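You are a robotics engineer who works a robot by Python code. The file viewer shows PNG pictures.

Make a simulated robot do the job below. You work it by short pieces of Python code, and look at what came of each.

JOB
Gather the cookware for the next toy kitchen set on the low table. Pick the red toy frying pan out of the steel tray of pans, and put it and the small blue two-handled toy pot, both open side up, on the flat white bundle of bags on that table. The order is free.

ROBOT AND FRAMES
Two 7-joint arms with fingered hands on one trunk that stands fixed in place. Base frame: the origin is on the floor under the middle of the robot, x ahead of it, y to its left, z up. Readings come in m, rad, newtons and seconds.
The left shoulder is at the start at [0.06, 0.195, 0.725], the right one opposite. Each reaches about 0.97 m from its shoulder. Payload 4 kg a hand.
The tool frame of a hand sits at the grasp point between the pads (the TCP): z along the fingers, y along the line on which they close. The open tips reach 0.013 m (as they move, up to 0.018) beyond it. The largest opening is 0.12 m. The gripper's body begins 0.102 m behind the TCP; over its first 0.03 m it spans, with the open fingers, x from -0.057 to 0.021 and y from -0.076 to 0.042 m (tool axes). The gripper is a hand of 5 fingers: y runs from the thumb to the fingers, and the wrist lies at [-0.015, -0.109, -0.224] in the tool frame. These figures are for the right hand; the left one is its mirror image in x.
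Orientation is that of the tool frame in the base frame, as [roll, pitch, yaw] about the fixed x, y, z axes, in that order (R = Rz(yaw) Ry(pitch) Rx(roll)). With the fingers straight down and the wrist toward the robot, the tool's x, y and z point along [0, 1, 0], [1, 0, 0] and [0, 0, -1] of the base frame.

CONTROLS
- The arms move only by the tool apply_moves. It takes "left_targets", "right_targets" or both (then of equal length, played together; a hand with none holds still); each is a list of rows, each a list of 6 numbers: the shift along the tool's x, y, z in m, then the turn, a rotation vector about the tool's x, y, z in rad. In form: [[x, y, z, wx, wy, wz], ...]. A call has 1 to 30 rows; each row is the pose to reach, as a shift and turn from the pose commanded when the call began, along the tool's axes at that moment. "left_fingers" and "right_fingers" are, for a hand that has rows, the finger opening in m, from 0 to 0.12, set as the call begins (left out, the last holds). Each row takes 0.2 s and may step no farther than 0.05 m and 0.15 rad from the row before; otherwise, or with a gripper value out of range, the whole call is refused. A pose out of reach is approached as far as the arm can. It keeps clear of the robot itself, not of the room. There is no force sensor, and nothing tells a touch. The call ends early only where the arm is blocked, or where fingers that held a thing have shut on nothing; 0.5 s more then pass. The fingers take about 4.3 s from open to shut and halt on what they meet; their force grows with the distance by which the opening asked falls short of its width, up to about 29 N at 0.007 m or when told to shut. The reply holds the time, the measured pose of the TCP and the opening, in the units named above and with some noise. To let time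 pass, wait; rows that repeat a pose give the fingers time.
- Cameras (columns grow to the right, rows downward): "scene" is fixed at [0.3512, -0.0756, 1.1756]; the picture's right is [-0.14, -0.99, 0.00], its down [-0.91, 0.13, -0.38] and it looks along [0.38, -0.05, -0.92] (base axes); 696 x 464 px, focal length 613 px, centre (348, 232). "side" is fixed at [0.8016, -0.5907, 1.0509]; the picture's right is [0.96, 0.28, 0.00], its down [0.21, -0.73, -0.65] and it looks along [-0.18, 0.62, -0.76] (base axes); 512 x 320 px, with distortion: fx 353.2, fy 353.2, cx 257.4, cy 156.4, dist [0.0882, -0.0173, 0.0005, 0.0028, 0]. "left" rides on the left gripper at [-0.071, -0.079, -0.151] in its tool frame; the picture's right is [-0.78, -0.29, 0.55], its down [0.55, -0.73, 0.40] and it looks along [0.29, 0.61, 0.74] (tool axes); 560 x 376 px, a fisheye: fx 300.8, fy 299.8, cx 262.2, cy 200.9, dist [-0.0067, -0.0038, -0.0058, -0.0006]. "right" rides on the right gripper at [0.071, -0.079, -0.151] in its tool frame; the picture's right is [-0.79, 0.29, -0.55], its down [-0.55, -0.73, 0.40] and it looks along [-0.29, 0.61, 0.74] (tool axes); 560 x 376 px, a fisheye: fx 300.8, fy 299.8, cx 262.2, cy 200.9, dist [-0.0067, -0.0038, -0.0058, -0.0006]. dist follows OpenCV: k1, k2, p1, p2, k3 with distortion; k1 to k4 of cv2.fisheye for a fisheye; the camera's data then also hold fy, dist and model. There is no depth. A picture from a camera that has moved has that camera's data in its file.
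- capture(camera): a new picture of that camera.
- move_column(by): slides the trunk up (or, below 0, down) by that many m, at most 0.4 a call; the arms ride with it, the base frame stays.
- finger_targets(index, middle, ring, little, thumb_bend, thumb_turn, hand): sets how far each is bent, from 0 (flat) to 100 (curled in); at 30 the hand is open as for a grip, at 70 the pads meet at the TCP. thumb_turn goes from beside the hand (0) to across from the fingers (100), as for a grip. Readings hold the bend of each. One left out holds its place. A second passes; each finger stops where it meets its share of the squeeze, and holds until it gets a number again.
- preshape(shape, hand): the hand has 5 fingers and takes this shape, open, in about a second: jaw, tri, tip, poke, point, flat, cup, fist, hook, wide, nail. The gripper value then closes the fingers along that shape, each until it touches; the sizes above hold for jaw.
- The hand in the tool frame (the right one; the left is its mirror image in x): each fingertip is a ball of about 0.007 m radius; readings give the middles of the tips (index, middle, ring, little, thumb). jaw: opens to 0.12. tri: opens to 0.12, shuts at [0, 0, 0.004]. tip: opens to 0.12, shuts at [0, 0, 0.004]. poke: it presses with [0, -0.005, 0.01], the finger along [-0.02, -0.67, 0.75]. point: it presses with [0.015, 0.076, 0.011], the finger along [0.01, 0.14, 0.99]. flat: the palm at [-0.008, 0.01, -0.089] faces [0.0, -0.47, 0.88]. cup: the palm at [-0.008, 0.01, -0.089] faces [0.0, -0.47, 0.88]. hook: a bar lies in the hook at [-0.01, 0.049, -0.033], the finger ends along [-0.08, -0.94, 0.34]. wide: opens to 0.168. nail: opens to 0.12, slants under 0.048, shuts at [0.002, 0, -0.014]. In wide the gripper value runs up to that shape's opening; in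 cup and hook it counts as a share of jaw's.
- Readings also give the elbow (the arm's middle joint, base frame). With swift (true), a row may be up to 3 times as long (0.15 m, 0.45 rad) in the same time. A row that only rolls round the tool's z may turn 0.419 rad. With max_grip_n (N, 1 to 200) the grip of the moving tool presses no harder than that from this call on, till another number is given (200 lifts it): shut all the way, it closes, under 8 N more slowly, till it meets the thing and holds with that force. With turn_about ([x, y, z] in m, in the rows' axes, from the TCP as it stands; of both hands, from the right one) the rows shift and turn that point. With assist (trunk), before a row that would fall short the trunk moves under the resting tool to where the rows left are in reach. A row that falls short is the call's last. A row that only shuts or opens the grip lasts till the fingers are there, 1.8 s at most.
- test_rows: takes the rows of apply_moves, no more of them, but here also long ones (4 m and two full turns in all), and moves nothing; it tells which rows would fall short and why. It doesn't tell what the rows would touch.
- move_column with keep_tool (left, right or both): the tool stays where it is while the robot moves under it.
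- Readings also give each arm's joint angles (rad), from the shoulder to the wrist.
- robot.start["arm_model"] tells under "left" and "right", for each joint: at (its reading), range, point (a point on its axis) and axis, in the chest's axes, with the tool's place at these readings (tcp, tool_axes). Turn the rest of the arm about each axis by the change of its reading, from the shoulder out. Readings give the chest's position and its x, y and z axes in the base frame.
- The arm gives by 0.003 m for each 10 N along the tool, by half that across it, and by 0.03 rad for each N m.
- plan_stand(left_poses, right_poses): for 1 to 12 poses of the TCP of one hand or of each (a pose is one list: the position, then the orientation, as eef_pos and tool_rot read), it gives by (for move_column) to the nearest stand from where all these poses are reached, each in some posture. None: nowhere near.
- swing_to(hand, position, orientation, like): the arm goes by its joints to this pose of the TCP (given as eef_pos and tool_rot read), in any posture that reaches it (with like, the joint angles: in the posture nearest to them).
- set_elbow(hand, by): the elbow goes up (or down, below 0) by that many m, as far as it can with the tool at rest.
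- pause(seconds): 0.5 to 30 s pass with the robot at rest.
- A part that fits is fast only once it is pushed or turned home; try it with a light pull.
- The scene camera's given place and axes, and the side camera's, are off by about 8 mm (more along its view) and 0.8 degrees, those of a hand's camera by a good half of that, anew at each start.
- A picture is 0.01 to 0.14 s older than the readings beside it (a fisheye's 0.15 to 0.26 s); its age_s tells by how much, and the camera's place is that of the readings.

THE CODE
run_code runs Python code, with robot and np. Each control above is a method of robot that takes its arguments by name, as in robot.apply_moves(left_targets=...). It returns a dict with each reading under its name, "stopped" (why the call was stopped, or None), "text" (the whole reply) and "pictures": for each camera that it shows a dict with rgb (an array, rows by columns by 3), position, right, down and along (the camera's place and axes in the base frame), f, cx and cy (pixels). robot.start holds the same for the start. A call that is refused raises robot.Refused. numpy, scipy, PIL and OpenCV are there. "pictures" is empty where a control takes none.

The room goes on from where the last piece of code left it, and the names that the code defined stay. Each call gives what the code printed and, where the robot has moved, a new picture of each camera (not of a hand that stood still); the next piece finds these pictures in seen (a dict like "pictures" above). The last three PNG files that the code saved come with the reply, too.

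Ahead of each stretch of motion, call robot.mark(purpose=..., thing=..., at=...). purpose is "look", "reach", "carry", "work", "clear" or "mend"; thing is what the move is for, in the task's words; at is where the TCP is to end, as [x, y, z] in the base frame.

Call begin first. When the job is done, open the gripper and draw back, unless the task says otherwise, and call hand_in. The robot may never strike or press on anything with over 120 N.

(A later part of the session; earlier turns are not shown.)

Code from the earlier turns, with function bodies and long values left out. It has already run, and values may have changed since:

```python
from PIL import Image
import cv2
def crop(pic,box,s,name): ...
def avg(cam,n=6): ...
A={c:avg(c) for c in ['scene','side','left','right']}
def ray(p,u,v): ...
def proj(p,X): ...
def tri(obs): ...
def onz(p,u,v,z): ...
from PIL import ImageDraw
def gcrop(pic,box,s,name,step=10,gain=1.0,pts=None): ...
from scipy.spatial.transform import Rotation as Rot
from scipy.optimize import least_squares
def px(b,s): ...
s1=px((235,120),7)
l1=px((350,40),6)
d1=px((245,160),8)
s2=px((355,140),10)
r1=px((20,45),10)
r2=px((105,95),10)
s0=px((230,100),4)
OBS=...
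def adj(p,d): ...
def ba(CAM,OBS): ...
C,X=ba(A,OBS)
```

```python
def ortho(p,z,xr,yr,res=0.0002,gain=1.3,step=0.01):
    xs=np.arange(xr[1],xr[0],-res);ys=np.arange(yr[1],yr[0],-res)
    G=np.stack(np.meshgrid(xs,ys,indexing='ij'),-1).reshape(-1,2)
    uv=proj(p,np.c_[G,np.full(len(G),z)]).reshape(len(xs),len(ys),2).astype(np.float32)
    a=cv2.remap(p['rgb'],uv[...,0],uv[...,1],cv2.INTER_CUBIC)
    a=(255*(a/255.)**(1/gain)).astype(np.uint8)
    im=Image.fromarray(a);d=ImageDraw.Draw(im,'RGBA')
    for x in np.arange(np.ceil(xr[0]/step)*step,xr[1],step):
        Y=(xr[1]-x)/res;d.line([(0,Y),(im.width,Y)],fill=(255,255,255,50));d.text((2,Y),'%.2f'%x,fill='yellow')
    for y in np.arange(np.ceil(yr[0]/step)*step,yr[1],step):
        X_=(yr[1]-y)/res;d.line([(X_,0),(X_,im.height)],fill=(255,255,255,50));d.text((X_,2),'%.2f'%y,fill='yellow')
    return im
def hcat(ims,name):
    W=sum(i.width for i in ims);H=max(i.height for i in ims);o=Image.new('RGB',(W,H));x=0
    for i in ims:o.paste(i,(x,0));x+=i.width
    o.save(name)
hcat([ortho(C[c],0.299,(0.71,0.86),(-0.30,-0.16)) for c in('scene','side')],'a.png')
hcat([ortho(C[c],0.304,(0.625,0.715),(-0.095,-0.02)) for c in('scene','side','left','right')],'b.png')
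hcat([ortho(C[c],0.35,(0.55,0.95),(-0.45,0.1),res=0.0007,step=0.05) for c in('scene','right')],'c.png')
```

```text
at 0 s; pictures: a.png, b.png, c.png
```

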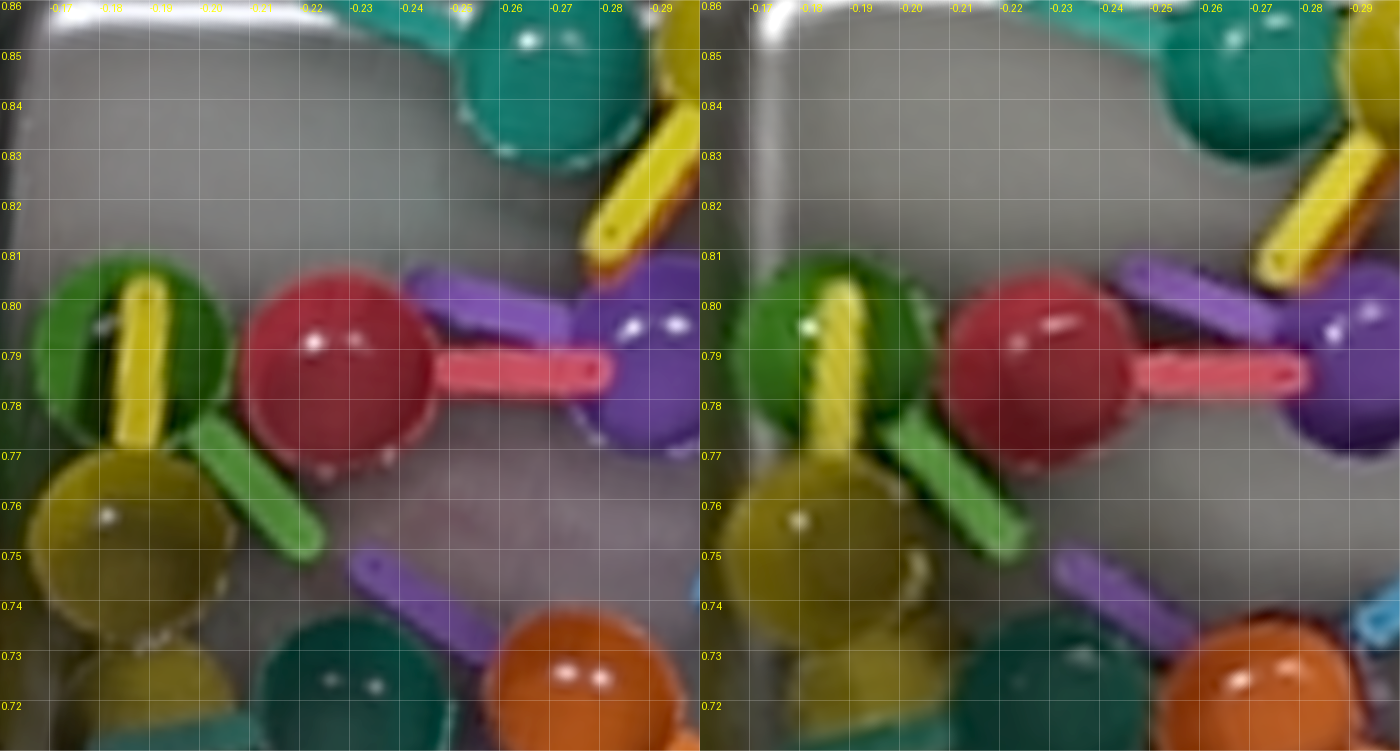

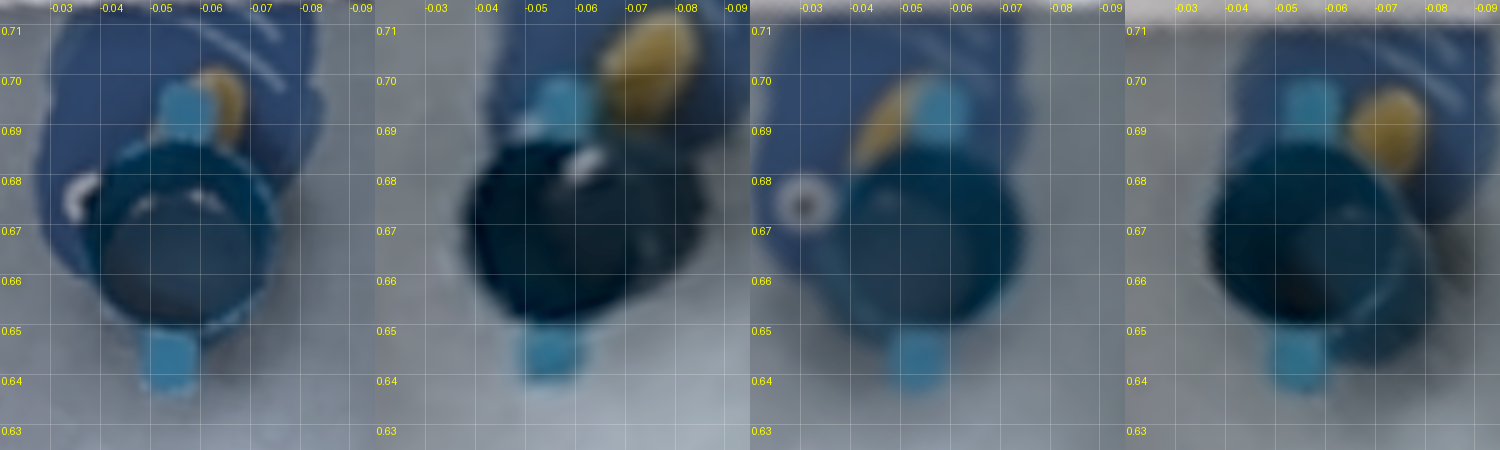

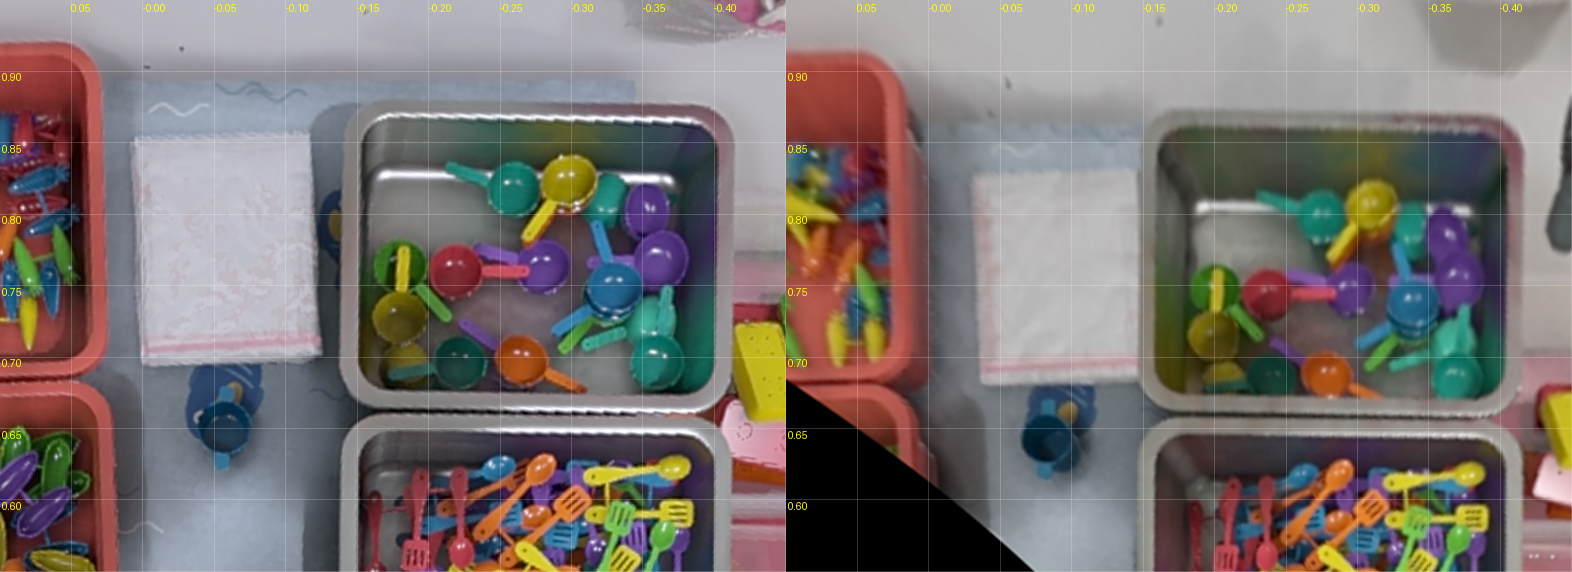

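```python
print('wall',tri([(C['scene'],*s0(149,34)),(C['left'],*l1(72,289)),(C['right'],*px((10,40),5)(574,15))]))
def onx(p,u,v,x):
    o,d=ray(p,u,v); return o+d*(x-o[0])/d[0]
for x in(0.89,0.91,0.93):
    print(x,onx(C['scene'],255,35,x).round(3),onx(C['scene'],430,17,x).round(3),onx(C['scene'],330,22,x).round(3),'side',onx(C['side'],383,203,x).round(3),onx(C['side'],381,180,x).round(3),'pink',onx(C['scene'],462,75,x).round(3))
def Rdown(yaw): return Rot.from_euler('xyz',[np.pi,0,np.pi/2+np.radians(yaw)])
cmd={'p':np.array(robot.start['right_eef_pos']),'R':Rot.from_euler('xyz',robot.start['right_tool_rot'])}
def rel(poses):
    Ri=cmd['R'].inv()
    return [list(map(float,np.r_[Ri.apply(p-cmd['p']),(Ri*R).as_rotvec()])) for p,R in poses]
from math import comb
def path(p1,R1=None,ctrl=(),vmax=0.04,wmax=0.12,nmin=2,rspan=(0,1)):
    p0=cmd['p'];R0=cmd['R'];R1=R0 if R1 is None else R1
    Ps=np.array([p0,*ctrl,p1],float);k=len(Ps)-1;rv=(R0.inv()*R1).as_rotvec()
    tt=np.linspace(0,1,400);B=sum(comb(k,i)*((1-tt)**(k-i)*tt**i)[:,None]*Ps[i] for i in range(k+1))
    L=np.r_[0,np.cumsum(np.linalg.norm(np.diff(B,axis=0),axis=1))]+1e-9*tt;L/=L[-1]
    for n in range(nmin,31):
        t=np.arange(n+1)/n;s=t*t*(3-2*t)
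        Q=np.stack([np.interp(s,L,B[:,j]) for j in range(3)],1);a=np.clip((s-rspan[0])/(rspan[1]-rspan[0]),0,1)
        if np.linalg.norm(np.diff(Q,axis=0),axis=1).max()<=vmax and np.diff(a).max()*np.linalg.norm(rv)<=wmax:break
    return [(Q[i],R0*Rot.from_rotvec(rv*a[i])) for i in range(1,n+1)]
def show(r):
    for k in['t','stopped','right_eef_pos','right_tool_rot','right_width','right_shape','right_bend','right_fingertips','right_elbow','right_joint angles','chest position']: print(k,r.get(k))
def go(poses,**kw):
    global last
    r=robot.apply_moves(right_targets=rel(poses),**kw);last=r
    if r['stopped'] is None: cmd['p'],cmd['R']=np.array(poses[-1][0]),poses[-1][1]
    else:
        print(r['text']);cmd['p']=np.array(r['right_eef_pos']);cmd['R']=Rot.from_euler('xyz',r['right_tool_rot'])
    show(r);return r
T=[([0.786,-0.228,0.37],27),([0.786,-0.228,0.305],27),([0.786,-0.228,0.39],27),([0.835,-0.045,0.39],27),([0.835,-0.045,0.31],27),([0.835,-0.045,0.36],27),([0.668,-0.056,0.36],70),([0.668,-0.056,0.305],70),([0.765,-0.056,0.315],70)]
print(robot.test_rows(right_targets=rel([(np.array(p),Rdown(y)) for p,y in T]))['text'])
```

```text
wall (array([ 0.95012092, -0.02340838,  0.30104306]), [[-0.3, 0.0], [0.2, 0.0], [0.1, -0.0]])
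0.89 [ 0.89  -0.035  0.549] [ 0.89  -0.26   0.542] [ 0.89  -0.131  0.556] side [ 0.89  -0.294  0.65 ] [ 0.89  -0.236  0.627] pink [ 0.89  -0.325  0.408]
0.91 [ 0.91  -0.034  0.526] [ 0.91  -0.267  0.519] [ 0.91  -0.133  0.533] side [ 0.91  -0.225  0.558] [ 0.91  -0.154  0.529] pink [ 0.91  -0.334  0.38 ]
0.93 [ 0.93  -0.032  0.503] [ 0.93  -0.274  0.496] [ 0.93  -0.135  0.51 ] side [ 0.93  -0.156  0.466] [ 0.93  -0.072  0.432] pink [ 0.93  -0.344  0.351]
every row is in reach
right fingertips at the last pose, as now bent (base frame): [[0.78, 0.011, 0.311], [0.796, 0.005, 0.311], [0.813, 0.0, 0.316], [0.827, -0.004, 0.334], [0.74, -0.117, 0.314]]
at 0 s; pictures: scene, side
```

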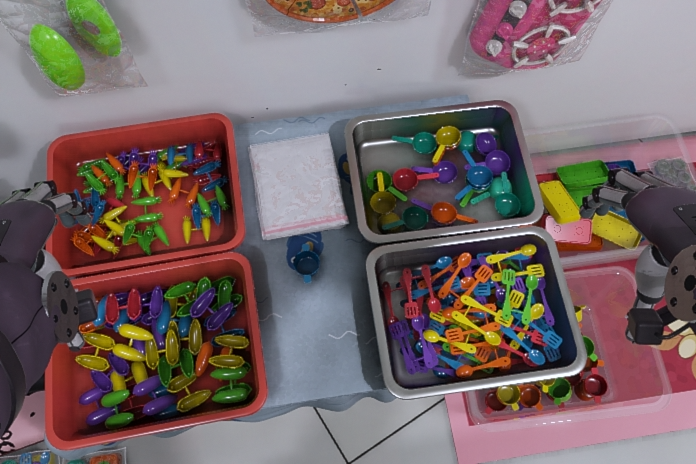

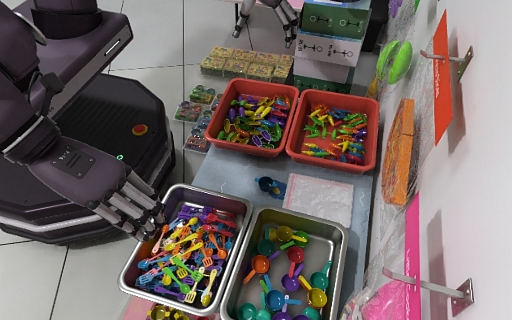

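```python
robot.mark(purpose="reach",thing="red toy frying pan",at=[0.785,-0.226,0.305])
r=robot.preshape(shape='tri',hand='right');show(r)
r=go(path([0.785,-0.2262,0.36],Rdown(27),ctrl=[[0.76,-0.24,0.52]],vmax=0.045,rspan=(0,0.85)),right_fingers=0.056)
```

```text
t 0.9
stopped None
right_eef_pos [0.513, -0.3745, 0.5841]
right_tool_rot [-3.141, -0.002, 1.57]
right_width 0.12
right_shape tri
right_bend [30.0, 30.0, 92.0, 92.0, 30.0, 97.0]
right_fingertips [[0.008, 0.0675, 0.0053], [-0.0086, 0.0678, 0.0056], [-0.0239, -0.0109, -0.0598], [-0.0384, -0.0119, -0.0669], [0.0004, -0.0678, 0.0003]]
right_elbow [0.1478, -0.2972, 1.0529]
right_joint angles [-0.447, 0.171, -0.745, 2.171, -0.01, 0.129, -0.354]
chest position [-0.001, -0.0007, 0.7257]
t 4.8
stopped None
right_eef_pos [0.7829, -0.2252, 0.3606]
right_tool_rot [-3.141, 0.001, 2.037]
right_width 0.055
right_shape tri
right_bend [51.0, 51.0, 95.0, 96.0, 52.0, 100.0]
right_fingertips [[0.009, 0.0347, 0.0047], [-0.0096, 0.035, 0.0053], [-0.0236, -0.0091, -0.0664], [-0.0375, -0.0109, -0.0726], [0.0001, -0.036, 0.0037]]
right_elbow [0.3967, -0.2712, 0.7969]
right_joint angles [0.154, 1.194, 0.091, 1.059, -0.087, 0.323, -0.641]
chest position [0.0012, -0.0008, 0.7245]
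at 5 s; pictures: scene, right, side
```

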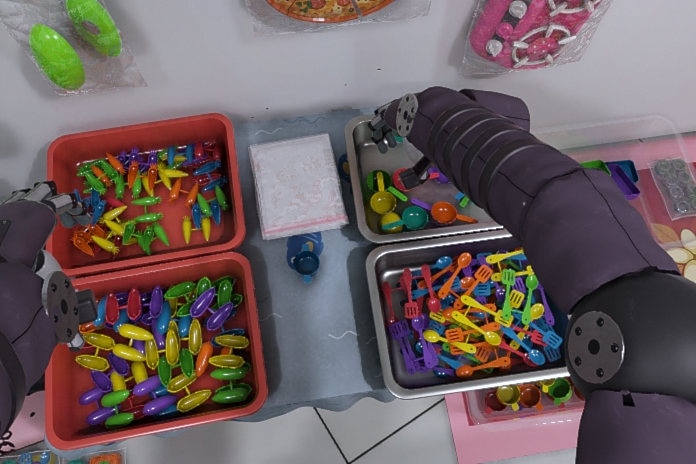

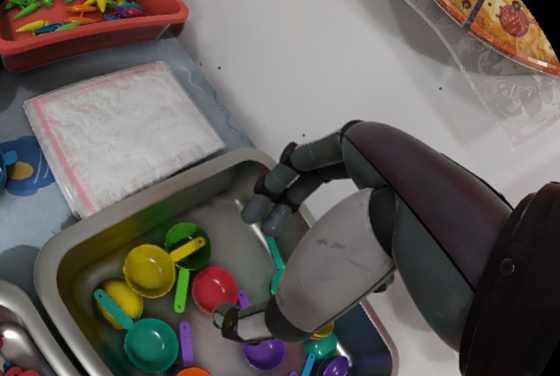

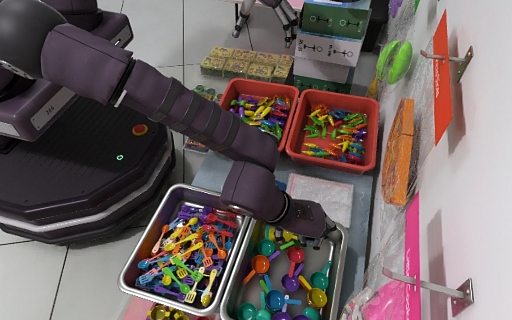

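```python
B={c:avg(c,5) for c in['scene','side','right']}
st1=last
def tipsW(r):
    R=Rot.from_euler('xyz',r['right_tool_rot']);return R.apply(np.array(r['right_fingertips']))+r['right_eef_pos']
tw=tipsW(last);print(tw)
print({k:v for k,v in B['right'].items() if k!='rgb'})
pts=np.r_[proj(B['right'],tw[[0,1,4]]),proj(B['right'],np.array(list(X.values())))]
gcrop(B['right'],(130,185,310,345),7,'a.png',gain=1.6,pts=pts)
gcrop(B['right'],(0,40,250,230),5,'b.png',gain=1.2,pts=pts)
gcrop(B['side'],(270,200,360,290),7,'c1.png',gain=1.8,pts=proj(C['side'],tw[[0,1,4]]))
gcrop(B['scene'],(360,105,450,205),7,'c2.png',gain=1.8,pts=proj(C['scene'],tw[[0,1,4]]))
hcat([Image.open('c1.png'),Image.open('c2.png')],'c.png')
import os;os.remove('c1.png');os.remove('c2.png')
```

```text
[[ 0.809851   -0.20156835  0.35587044]
 [ 0.8184796  -0.21804922  0.35528886]
 [ 0.7853846  -0.25029485  0.42702895]
 [ 0.79002521 -0.26351336  0.43324391]
 [ 0.75069663 -0.24129688  0.35692124]]
{'position': array([ 0.6818, -0.1954,  0.5113]), 'right': array([ 0.6141, -0.5676,  0.5483]), 'down': array([-0.4086, -0.8231, -0.3944]), 'along': array([ 0.6753,  0.0181, -0.7373]), 'f': 300.8, 'cx': 262.2, 'cy': 200.9, 'fy': 299.8, 'dist': array([-0.0067, -0.0038, -0.0058, -0.0006]), 'model': 'fisheye', 'age_s': 0.217}
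at 5 s; pictures: a.png, b.png, c.png
```

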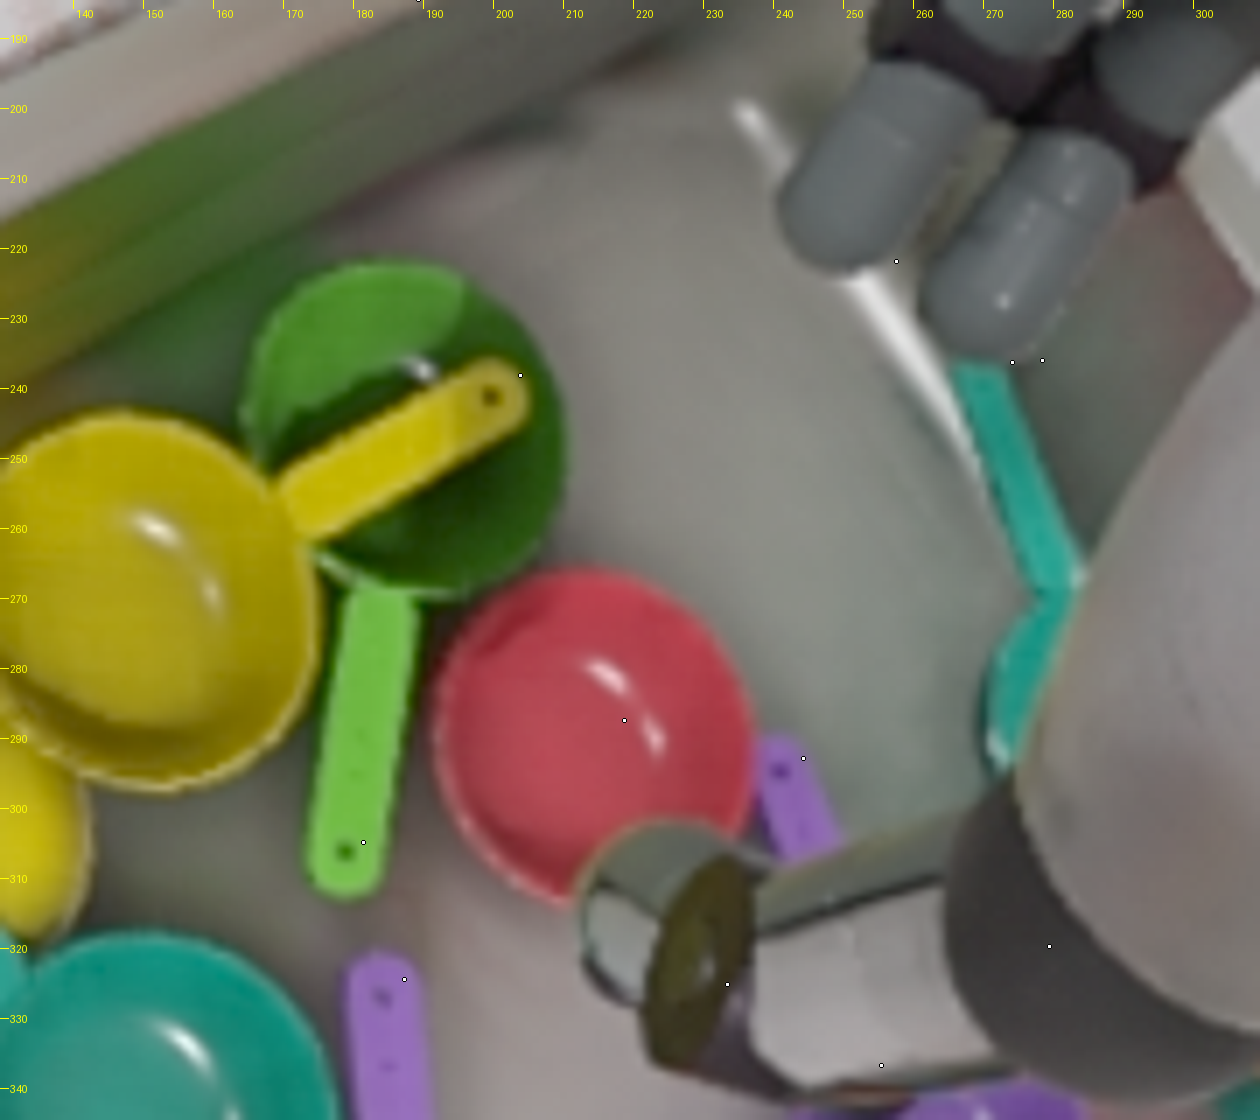

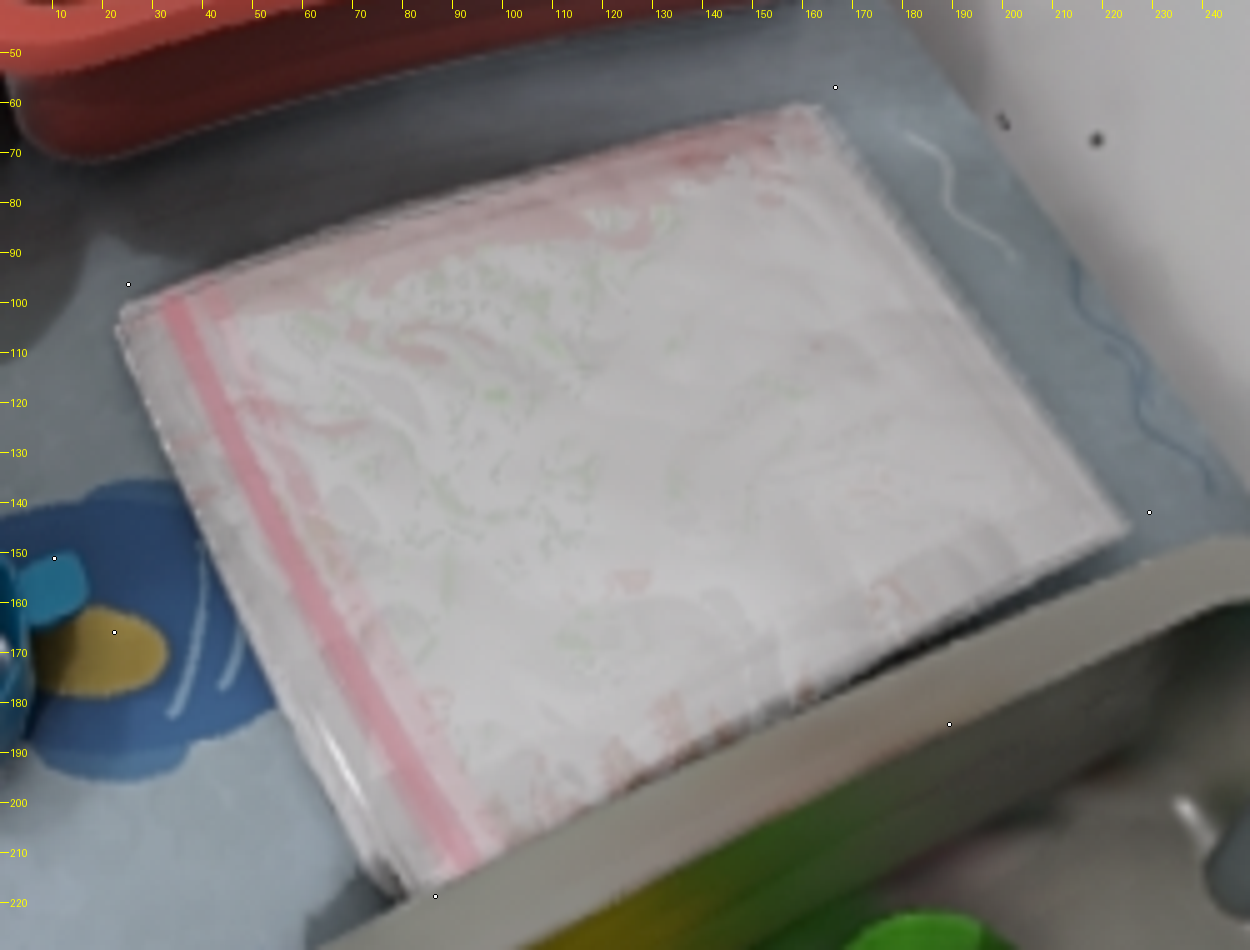

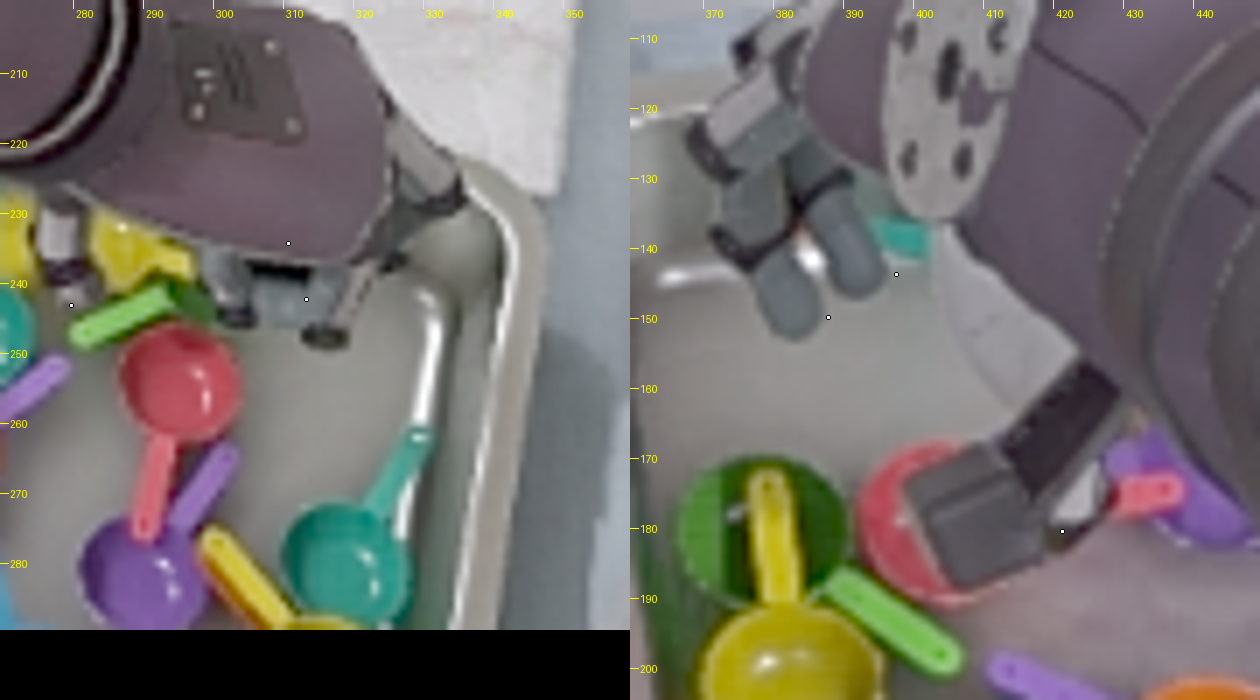

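```python
s=robot.start
def tipsH(r,h):
    R=Rot.from_euler('xyz',r[h+'_tool_rot']);return R.apply(np.array(r[h+'_fingertips']))+r[h+'_eef_pos']
tr,tl=tipsH(s,'right'),tipsH(s,'left')
def gc(*a,**k):
    gcrop(a[0],a[1],a[2],'/tmp/t.bmp',**k);return Image.open('/tmp/t.bmp').copy()
hcat([gc(A['right'],(245,150,335,230),7,gain=1.8,pts=proj(A['right'],tr)),gc(A['left'],(180,150,270,230),7,gain=1.8,pts=proj(A['left'],tl))],'a.png')
hcat([gc(A['scene'],(565,175,635,235),9,gain=1.8,pts=proj(C['scene'],tr)),gc(A['scene'],(40,175,110,235),9,gain=1.8,pts=proj(C['scene'],tl))],'b.png')
hcat([gc(A['side'],(110,185,180,250),9,gain=1.8,pts=proj(C['side'],tr)),gc(A['side'],(225,0,305,60),9,gain=1.8,pts=proj(C['side'],tl))],'c.png')
```

```text
at 5 s; pictures: a.png, b.png, c.png
```

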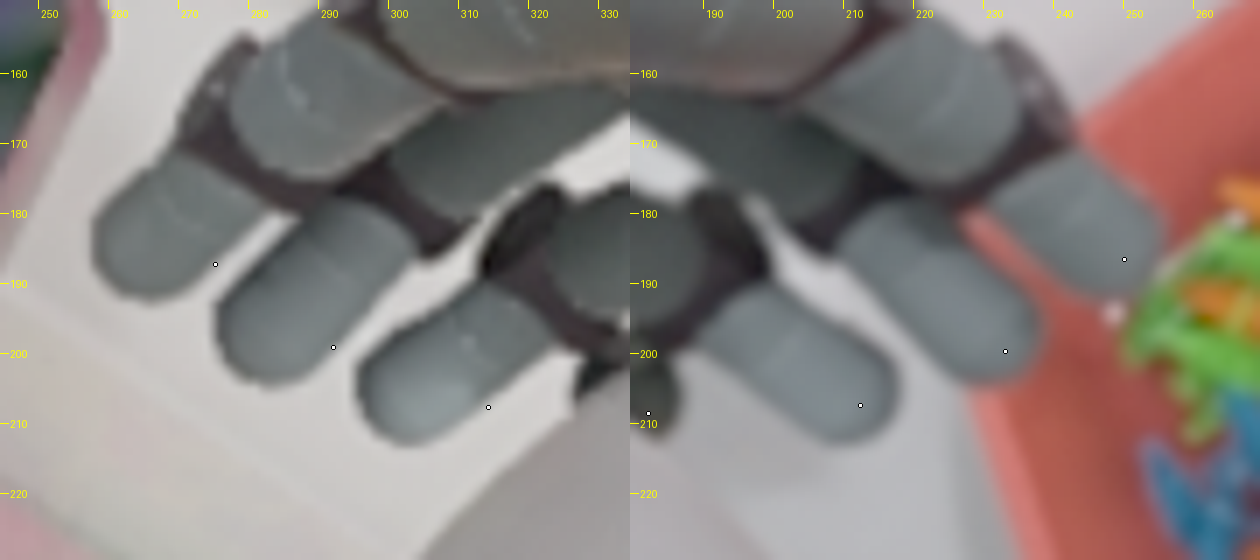

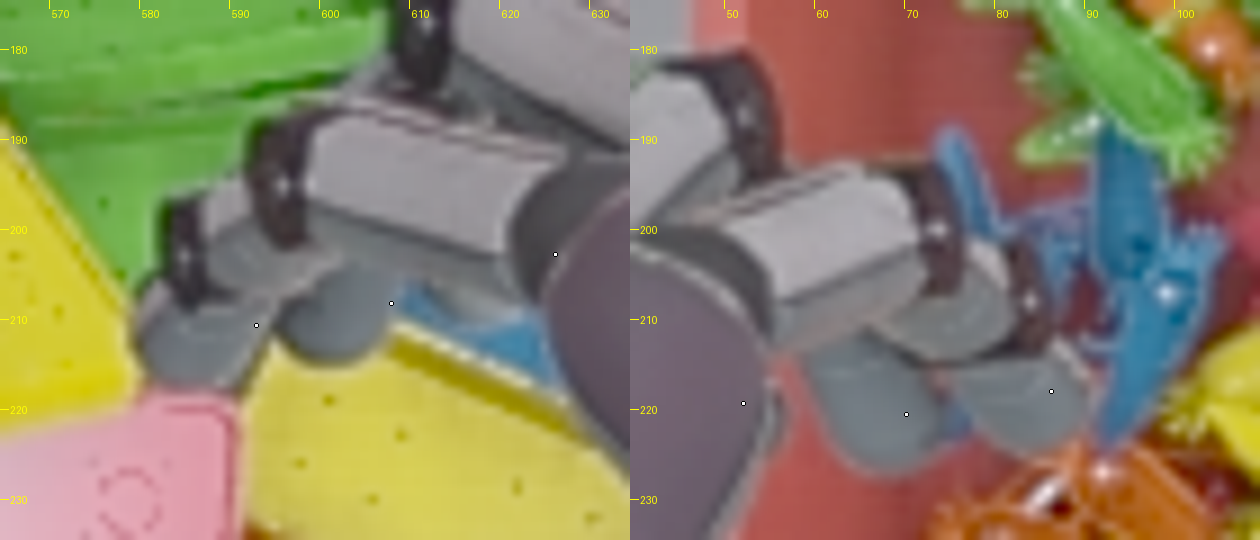

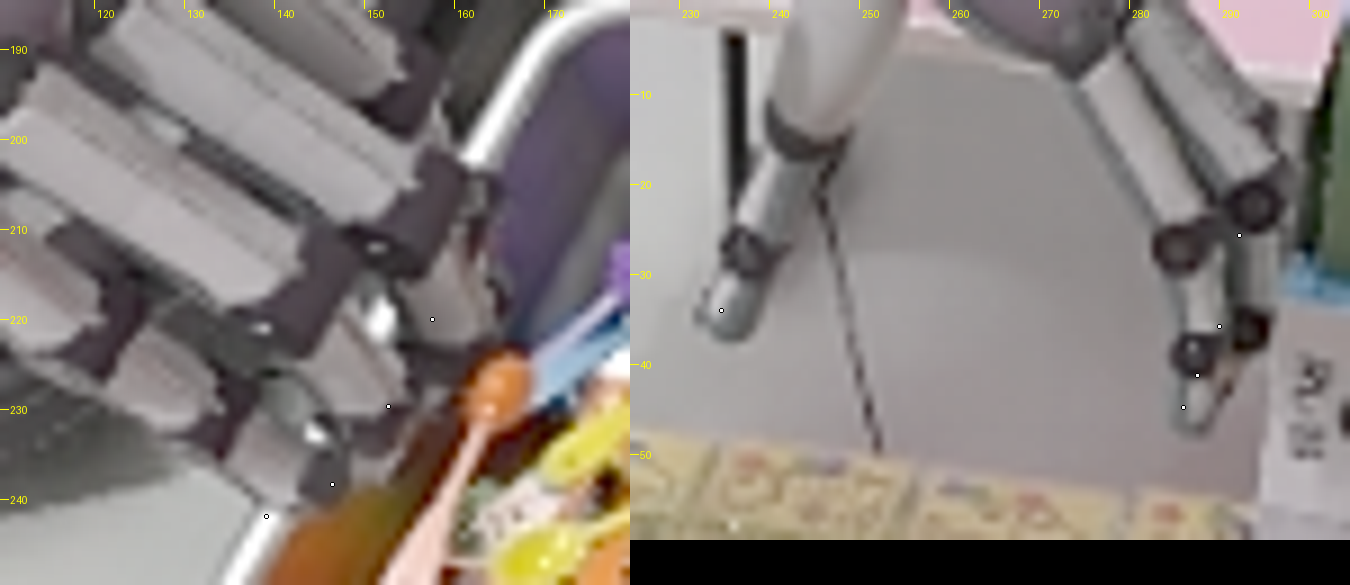

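```python
def adjc(p,d):  # correction in the camera's own axes
    M=np.array([p['right'],p['down'],p['along']]).T
    return adj(p,np.r_[M@d[:3],M@d[3:]])
IM={'scene':(A['scene'],'scene'),'side':(A['side'],'side'),'left':(A['left'],'left'),'right':(A['right'],'right'),'r1':(B['right'],'right')}
q1=px((130,185),7);q2=px((0,40),5)
for n,uv in dict(yeltip=q1(490,397),grntip=q1(346,852),pur2tip=q1(383,997),pur1tip=q1(780,771),redc=q1(594,738),potfar=q2(52,588),NL=q2(120,310),FL=q2(812,102),FR=q2(1132,527)).items(): OBS[n]['r1']=uv
OBS['wall']=dict(scene=s0(149,34),left=l1(72,289),right=px((10,40),5)(574,15),r1=q2(1097,139))
OBS.pop('fin',None)
a1=px((245,150),7);a2=px((180,150),7);b1=px((565,175),9);b2=px((40,175),9);c2=px((225,0),9);e2=px((360,105),7)
KN=[('right',tr[0],a1(148,244)),('right',tr[1],a1(272,331)),('right',tr[2],a1(411,391)),
('left',tl[0],a2(1110-630,243)),('left',tl[1],a2(985-630,328)),('left',tl[2],a2(845-630,389)),
('scene',tr[0],b1(192,345)),('scene',tr[1],b1(332,312)),('scene',tl[0],b2(1030-630,402)),('scene',tl[1],b2(886-630,420)),
('side',tl[4],c2(722-630,318)),('side',tl[0],c2(1194-630,414)),
('r1',tw[0],q1(840,209)),('r1',tw[1],q1(982,301)),('r1',tw[4],q1(664,908)),
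('scene',tw[0],e2(793-630,312)),('scene',tw[1],e2(856-630,271))]
def ba2(IM,OBS,KN,verbose=True):
    mounts=['scene','side','left','right'];ims=list(IM);names=list(OBS)
    X0=np.array([tri([(IM[c][0],*uv) for c,uv in OBS[n].items()])[0] for n in names])
    idx={c:[(i,OBS[n][c]) for i,n in enumerate(names) if c in OBS[n]] for c in ims}
    n0=24+6*len(ims)
    def cams(x): return {c:adjc(IM[c][0],x[6*mounts.index(IM[c][1]):][:6]+x[24+6*i:][:6]) for i,c in enumerate(ims)}
    def f(x):
        r=[]
        for i,c in enumerate(mounts):
            d=x[6*i:6*i+6];k=1 if i<2 else .6
            r+=[d[:3]/(0.007*k),d[3:]/(0.011*k)]
        for i,c in enumerate(ims):
            d=x[24+6*i:][:6];r+=[d[:3]/0.0005,d[3:]/0.0015]
        Cc=cams(x);Xs=x[n0:].reshape(-1,3)
        for c in ims:
            if idx[c]: r.append(((proj(Cc[c],Xs[[i for i,_ in idx[c]]])-np.array([u for _,u in idx[c]]))/(0.5 if c in mounts else 0.8)).ravel())
        for c,P_,uv in KN: r.append((proj(Cc[c],P_)[0]-uv)/1.0)
        return np.concatenate(r)
    s=least_squares(f,np.r_[np.zeros(n0),X0.ravel()],loss='soft_l1',f_scale=2,x_scale=0.005)
    Cc=cams(s.x);Xs=dict(zip(names,s.x[n0:].reshape(-1,3)))
    Mo={c:s.x[6*i:6*i+6] for i,c in enumerate(mounts)}
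    if verbose:
        for c in mounts:print(c,Mo[c].round(4))
        for n in names: print(n,Xs[n].round(4),{c:(proj(Cc[c],Xs[n])[0]-uv).round(1).tolist() for c,uv in OBS[n].items()})
        print([(c,(proj(Cc[c],P_)[0]-uv).round(1).tolist()) for c,P_,uv in KN])
    return Cc,Xs,Mo
C,X,Mo=ba2(IM,OBS,KN)
```

```text
scene [-0.0001 -0.006   0.0028 -0.0107  0.0053  0.0085]
side [-0.0014  0.0006 -0.0081 -0.0029 -0.0026  0.0062]
left [-0.001   0.0011 -0.0012 -0.0037  0.0129 -0.0001]
right [ 0.0048  0.0025 -0.0071 -0.0028  0.0076  0.0036]
potfar [ 0.6895 -0.0637  0.3057] {'scene': [0.2, 0.1], 'left': [-0.2, -0.2], 'side': [-0.0, 0.6], 'right': [-0.2, 0.2], 'r1': [-0.2, -0.7]}
potnear [ 0.6399 -0.0597  0.3045] {'scene': [0.0, 0.2], 'left': [-0.0, -0.0], 'side': [-0.0, 0.1], 'right': [0.1, -0.2]}
FL [0.888  0.0055 0.2889] {'scene': [-0.1, 0.1], 'left': [0.2, 0.2], 'side': [-0.1, -0.1], 'right': [-0.2, -0.4], 'r1': [0.7, 0.4]}
FR [ 0.8915 -0.1265  0.29  ] {'scene': [-0.2, -0.4], 'left': [0.1, -0.1], 'side': [-0.2, 0.2], 'r1': [-0.5, 0.2]}
NR [ 0.7254 -0.1349  0.2903] {'scene': [-0.1, -0.2], 'left': [0.1, 0.1]}
NL [7.192e-01 4.000e-04 2.875e-01] {'scene': [0.2, -0.3], 'left': [0.0, 0.1], 'side': [0.3, 0.1], 'right': [-0.4, 0.2], 'r1': [-0.1, -0.3]}
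redtip [ 0.7808 -0.2852  0.3026] {'scene': [-0.0, 0.3], 'left': [-0.5, -0.7], 'side': [-0.3, 0.3], 'right': [-0.3, 0.0]}
yeltip [ 0.7961 -0.196   0.3022] {'scene': [0.3, -0.1], 'left': [0.1, 0.4], 'side': [-0.1, 0.0], 'right': [-0.2, -0.1], 'r1': [0.4, -0.3]}
grntip [ 0.7487 -0.2274  0.3011] {'scene': [-0.3, -0.2], 'left': [-0.1, -0.2], 'side': [0.2, -0.1], 'right': [0.2, 0.3], 'r1': [-0.4, 0.4]}
pur2tip [ 0.7424 -0.2415  0.3022] {'scene': [-0.0, 0.2], 'left': [0.1, -0.1], 'side': [-0.2, 0.0], 'right': [0.3, 0.1], 'r1': [0.0, -0.5]}
yel2tip [ 0.8033 -0.2864  0.3118] {'scene': [0.0, 0.5], 'left': [0.1, -0.1], 'side': [0.3, 0.1], 'right': [0.1, -0.3]}
tealtip [ 0.8586 -0.2309  0.3018] {'scene': [-0.1, 0.0], 'left': [0.2, 0.2], 'side': [0.2, -0.3], 'right': [0.4, 0.2]}
pur1tip [ 0.8004 -0.2527  0.2973] {'scene': [-0.0, 0.0], 'side': [0.0, -0.0], 'right': [0.3, -0.0], 'r1': [-0.2, -0.0]}
redc [ 0.7813 -0.2344  0.3024] {'scene': [0.0, -0.2], 'left': [0.2, 0.6], 'side': [-0.1, -0.3], 'right': [0.2, 0.2], 'r1': [0.4, -0.3]}
orc [ 0.7128 -0.2813  0.3086] {'scene': [-0.0, 0.2], 'left': [-0.1, -0.1], 'side': [-0.1, 0.1], 'right': [0.1, -0.1]}
fin2 [ 0.8248 -0.1471  0.2841] {'left': [-0.2, -0.1], 'scene': [0.1, 0.2]}
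wall [ 0.9472 -0.0305  0.3013] {'scene': [-0.2, -0.2], 'left': [0.3, -0.0], 'right': [-0.0, 0.1], 'r1': [-0.1, 0.0]}
[('right', [0.1, 0.0]), ('right', [-1.1, -0.8]), ('right', [0.8, -1.1]), ('left', [-0.6, -0.3]), ('left', [0.4, 0.7]), ('left', [-0.3, -0.3]), ('scene', [0.0, -1.2]), ('scene', [-0.7, -0.0]), ('scene', [-0.2, -0.2]), ('scene', [-0.2, 0.3]), ('side', [0.8, -0.7]), ('side', [-0.4, -1.0]), ('r1', [-0.6, 1.3]), ('r1', [-0.4, 1.9]), ('r1', [0.5, 0.3]), ('scene', [0.4, 0.1]), ('scene', [1.1, -0.1])]
at 5 s; pictures: none, as the robot has not moved
```

```python
ps=[robot.capture(camera='right')['pictures']['right']['position'] for i in range(8)];print(np.array(ps), seen['right']['position'],last['pictures']['right']['position'])
def marks(im,pts,xr,yr,res=0.0002):
    d=ImageDraw.Draw(im)
    for x,y,r_ in pts:
        U=(yr[1]-y)/res;V=(xr[1]-x)/res;d.ellipse([U-r_/res,V-r_/res,U+r_/res,V+r_/res],outline='white')
    return im
xr,yr=(0.72,0.84),(-0.30,-0.17)
Rg=Rdown(27);pc=np.array([0.7813,-0.2344,0.302]);tcp=pc+Rg.apply([0,0.0015,0])
tp=Rg.apply([[0.009,0.0328,0],[-0.0096,0.0328,0],[0,-0.034,0]])+tcp
m=[(p[0],p[1],0.007) for p in tp]+[(pc[0],pc[1],0.02)]
hcat([marks(ortho(C[c],0.302,xr,yr),m,xr,yr) for c in('scene','r1')],'a.png');print(tcp)
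```

```text
Traceback (most recent call last):
  File "code11", line 2, in <module>
    ps=[robot.capture(camera='right')['pictures']['right']['position'] for i in range(8)];print(np.array(ps), seen['right']['position'],last['pictures']['right']['position'])
                                                                                                                                        ~~~~~~~~~~~~~~~~^^^^^^^^^
KeyError: 'right'
at 5 s; pictures: none, as the robot has not moved
```

```python
print(np.array(ps), seen['right']['position'])
def marks(im,pts,xr,yr,res=0.0002):
    d=ImageDraw.Draw(im)
    for x,y,r_ in pts:
        U=(yr[1]-y)/res;V=(xr[1]-x)/res;d.ellipse([U-r_/res,V-r_/res,U+r_/res,V+r_/res],outline='white')
    return im
xr,yr=(0.72,0.84),(-0.30,-0.17)
Rg=Rdown(27);pc=np.array([0.7813,-0.2344,0.302]);tcp=pc+Rg.apply([0,0.0015,0])
tp=Rg.apply([[0.009,0.0328,0],[-0.0096,0.0328,0],[0,-0.034,0]])+tcp
m=[(p[0],p[1],0.007) for p in tp]+[(pc[0],pc[1],0.02)]
hcat([marks(ortho(C[c],0.302,xr,yr),m,xr,yr) for c in('scene','r1')],'a.png');print(tcp)
```

```text
[[ 0.6818 -0.1954  0.5113]
 [ 0.6818 -0.1954  0.5113]
 [ 0.6818 -0.1954  0.5113]
 [ 0.6818 -0.1954  0.5113]
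 [ 0.6818 -0.1954  0.5113]
 [ 0.6818 -0.1954  0.5113]
 [ 0.6818 -0.1954  0.5113]
 [ 0.6818 -0.1954  0.5113]] [ 0.6818 -0.1954  0.5113]
[ 0.78263651 -0.23371901  0.302     ]
at 5 s; pictures: a.png
```

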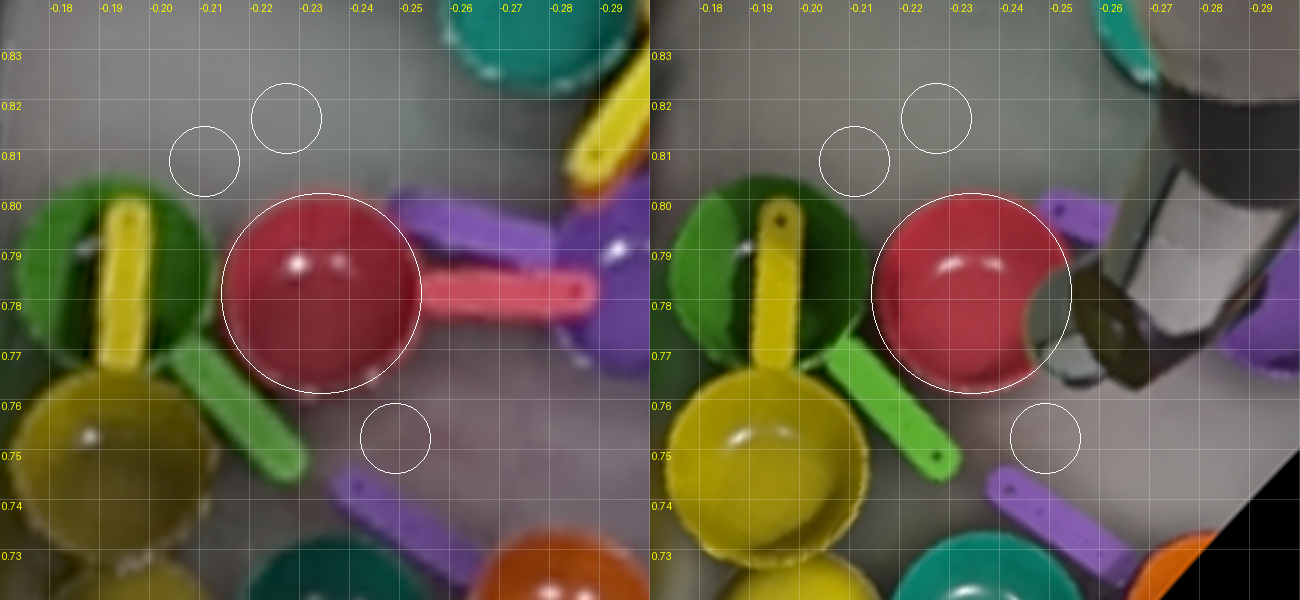

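```python
off=cmd['p']-np.array(last['right_eef_pos']);print(off)
tg=np.array([0.7826,-0.2337,0.3032])
robot.mark(purpose="reach",thing="red toy frying pan",at=tg.tolist())
g=tg+off*np.array([0.8,0.8,0.5])
r=go(path(g,ctrl=[g+[0,0,0.045],g+[0,0,0.03]],vmax=0.014),right_fingers=0.052)
def look(box,s=7,gain=1.5,name='a.png',extra=None):
    p=adjc(avg('right',4),Mo['right']);pts=tipsW(last)[[0,1,4]]
    if extra is not None: pts=np.r_[pts,extra]
    gcrop(p,box,s,name,gain=gain,pts=proj(p,pts));return p
def circ(c,r,n=24):
    a=np.arange(n)*2*np.pi/n;return np.array(c)+r*np.c_[np.cos(a),np.sin(a),0*a]
p2=look((160,185,340,350),extra=circ(pc,0.02))
```

```text
[ 0.0021 -0.001  -0.0006]
t 6.8
stopped None
right_eef_pos [0.783, -0.2331, 0.3047]
right_tool_rot [-3.141, 0.001, 2.037]
right_width 0.0511
right_shape tri
right_bend [52.0, 53.0, 95.0, 96.0, 53.0, 100.0]
right_fingertips [[0.0085, 0.0334, 0.0049], [-0.0088, 0.0332, 0.0054], [-0.0236, -0.0091, -0.0664], [-0.0375, -0.0109, -0.0726], [-0.0002, -0.0337, 0.0039]]
right_elbow [0.4058, -0.2756, 0.7481]
right_joint angles [0.211, 1.321, 0.134, 0.951, -0.12, 0.309, -0.684]
chest position [0.0012, -0.0008, 0.7245]
at 7 s; pictures: scene, right, side, a.png
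```

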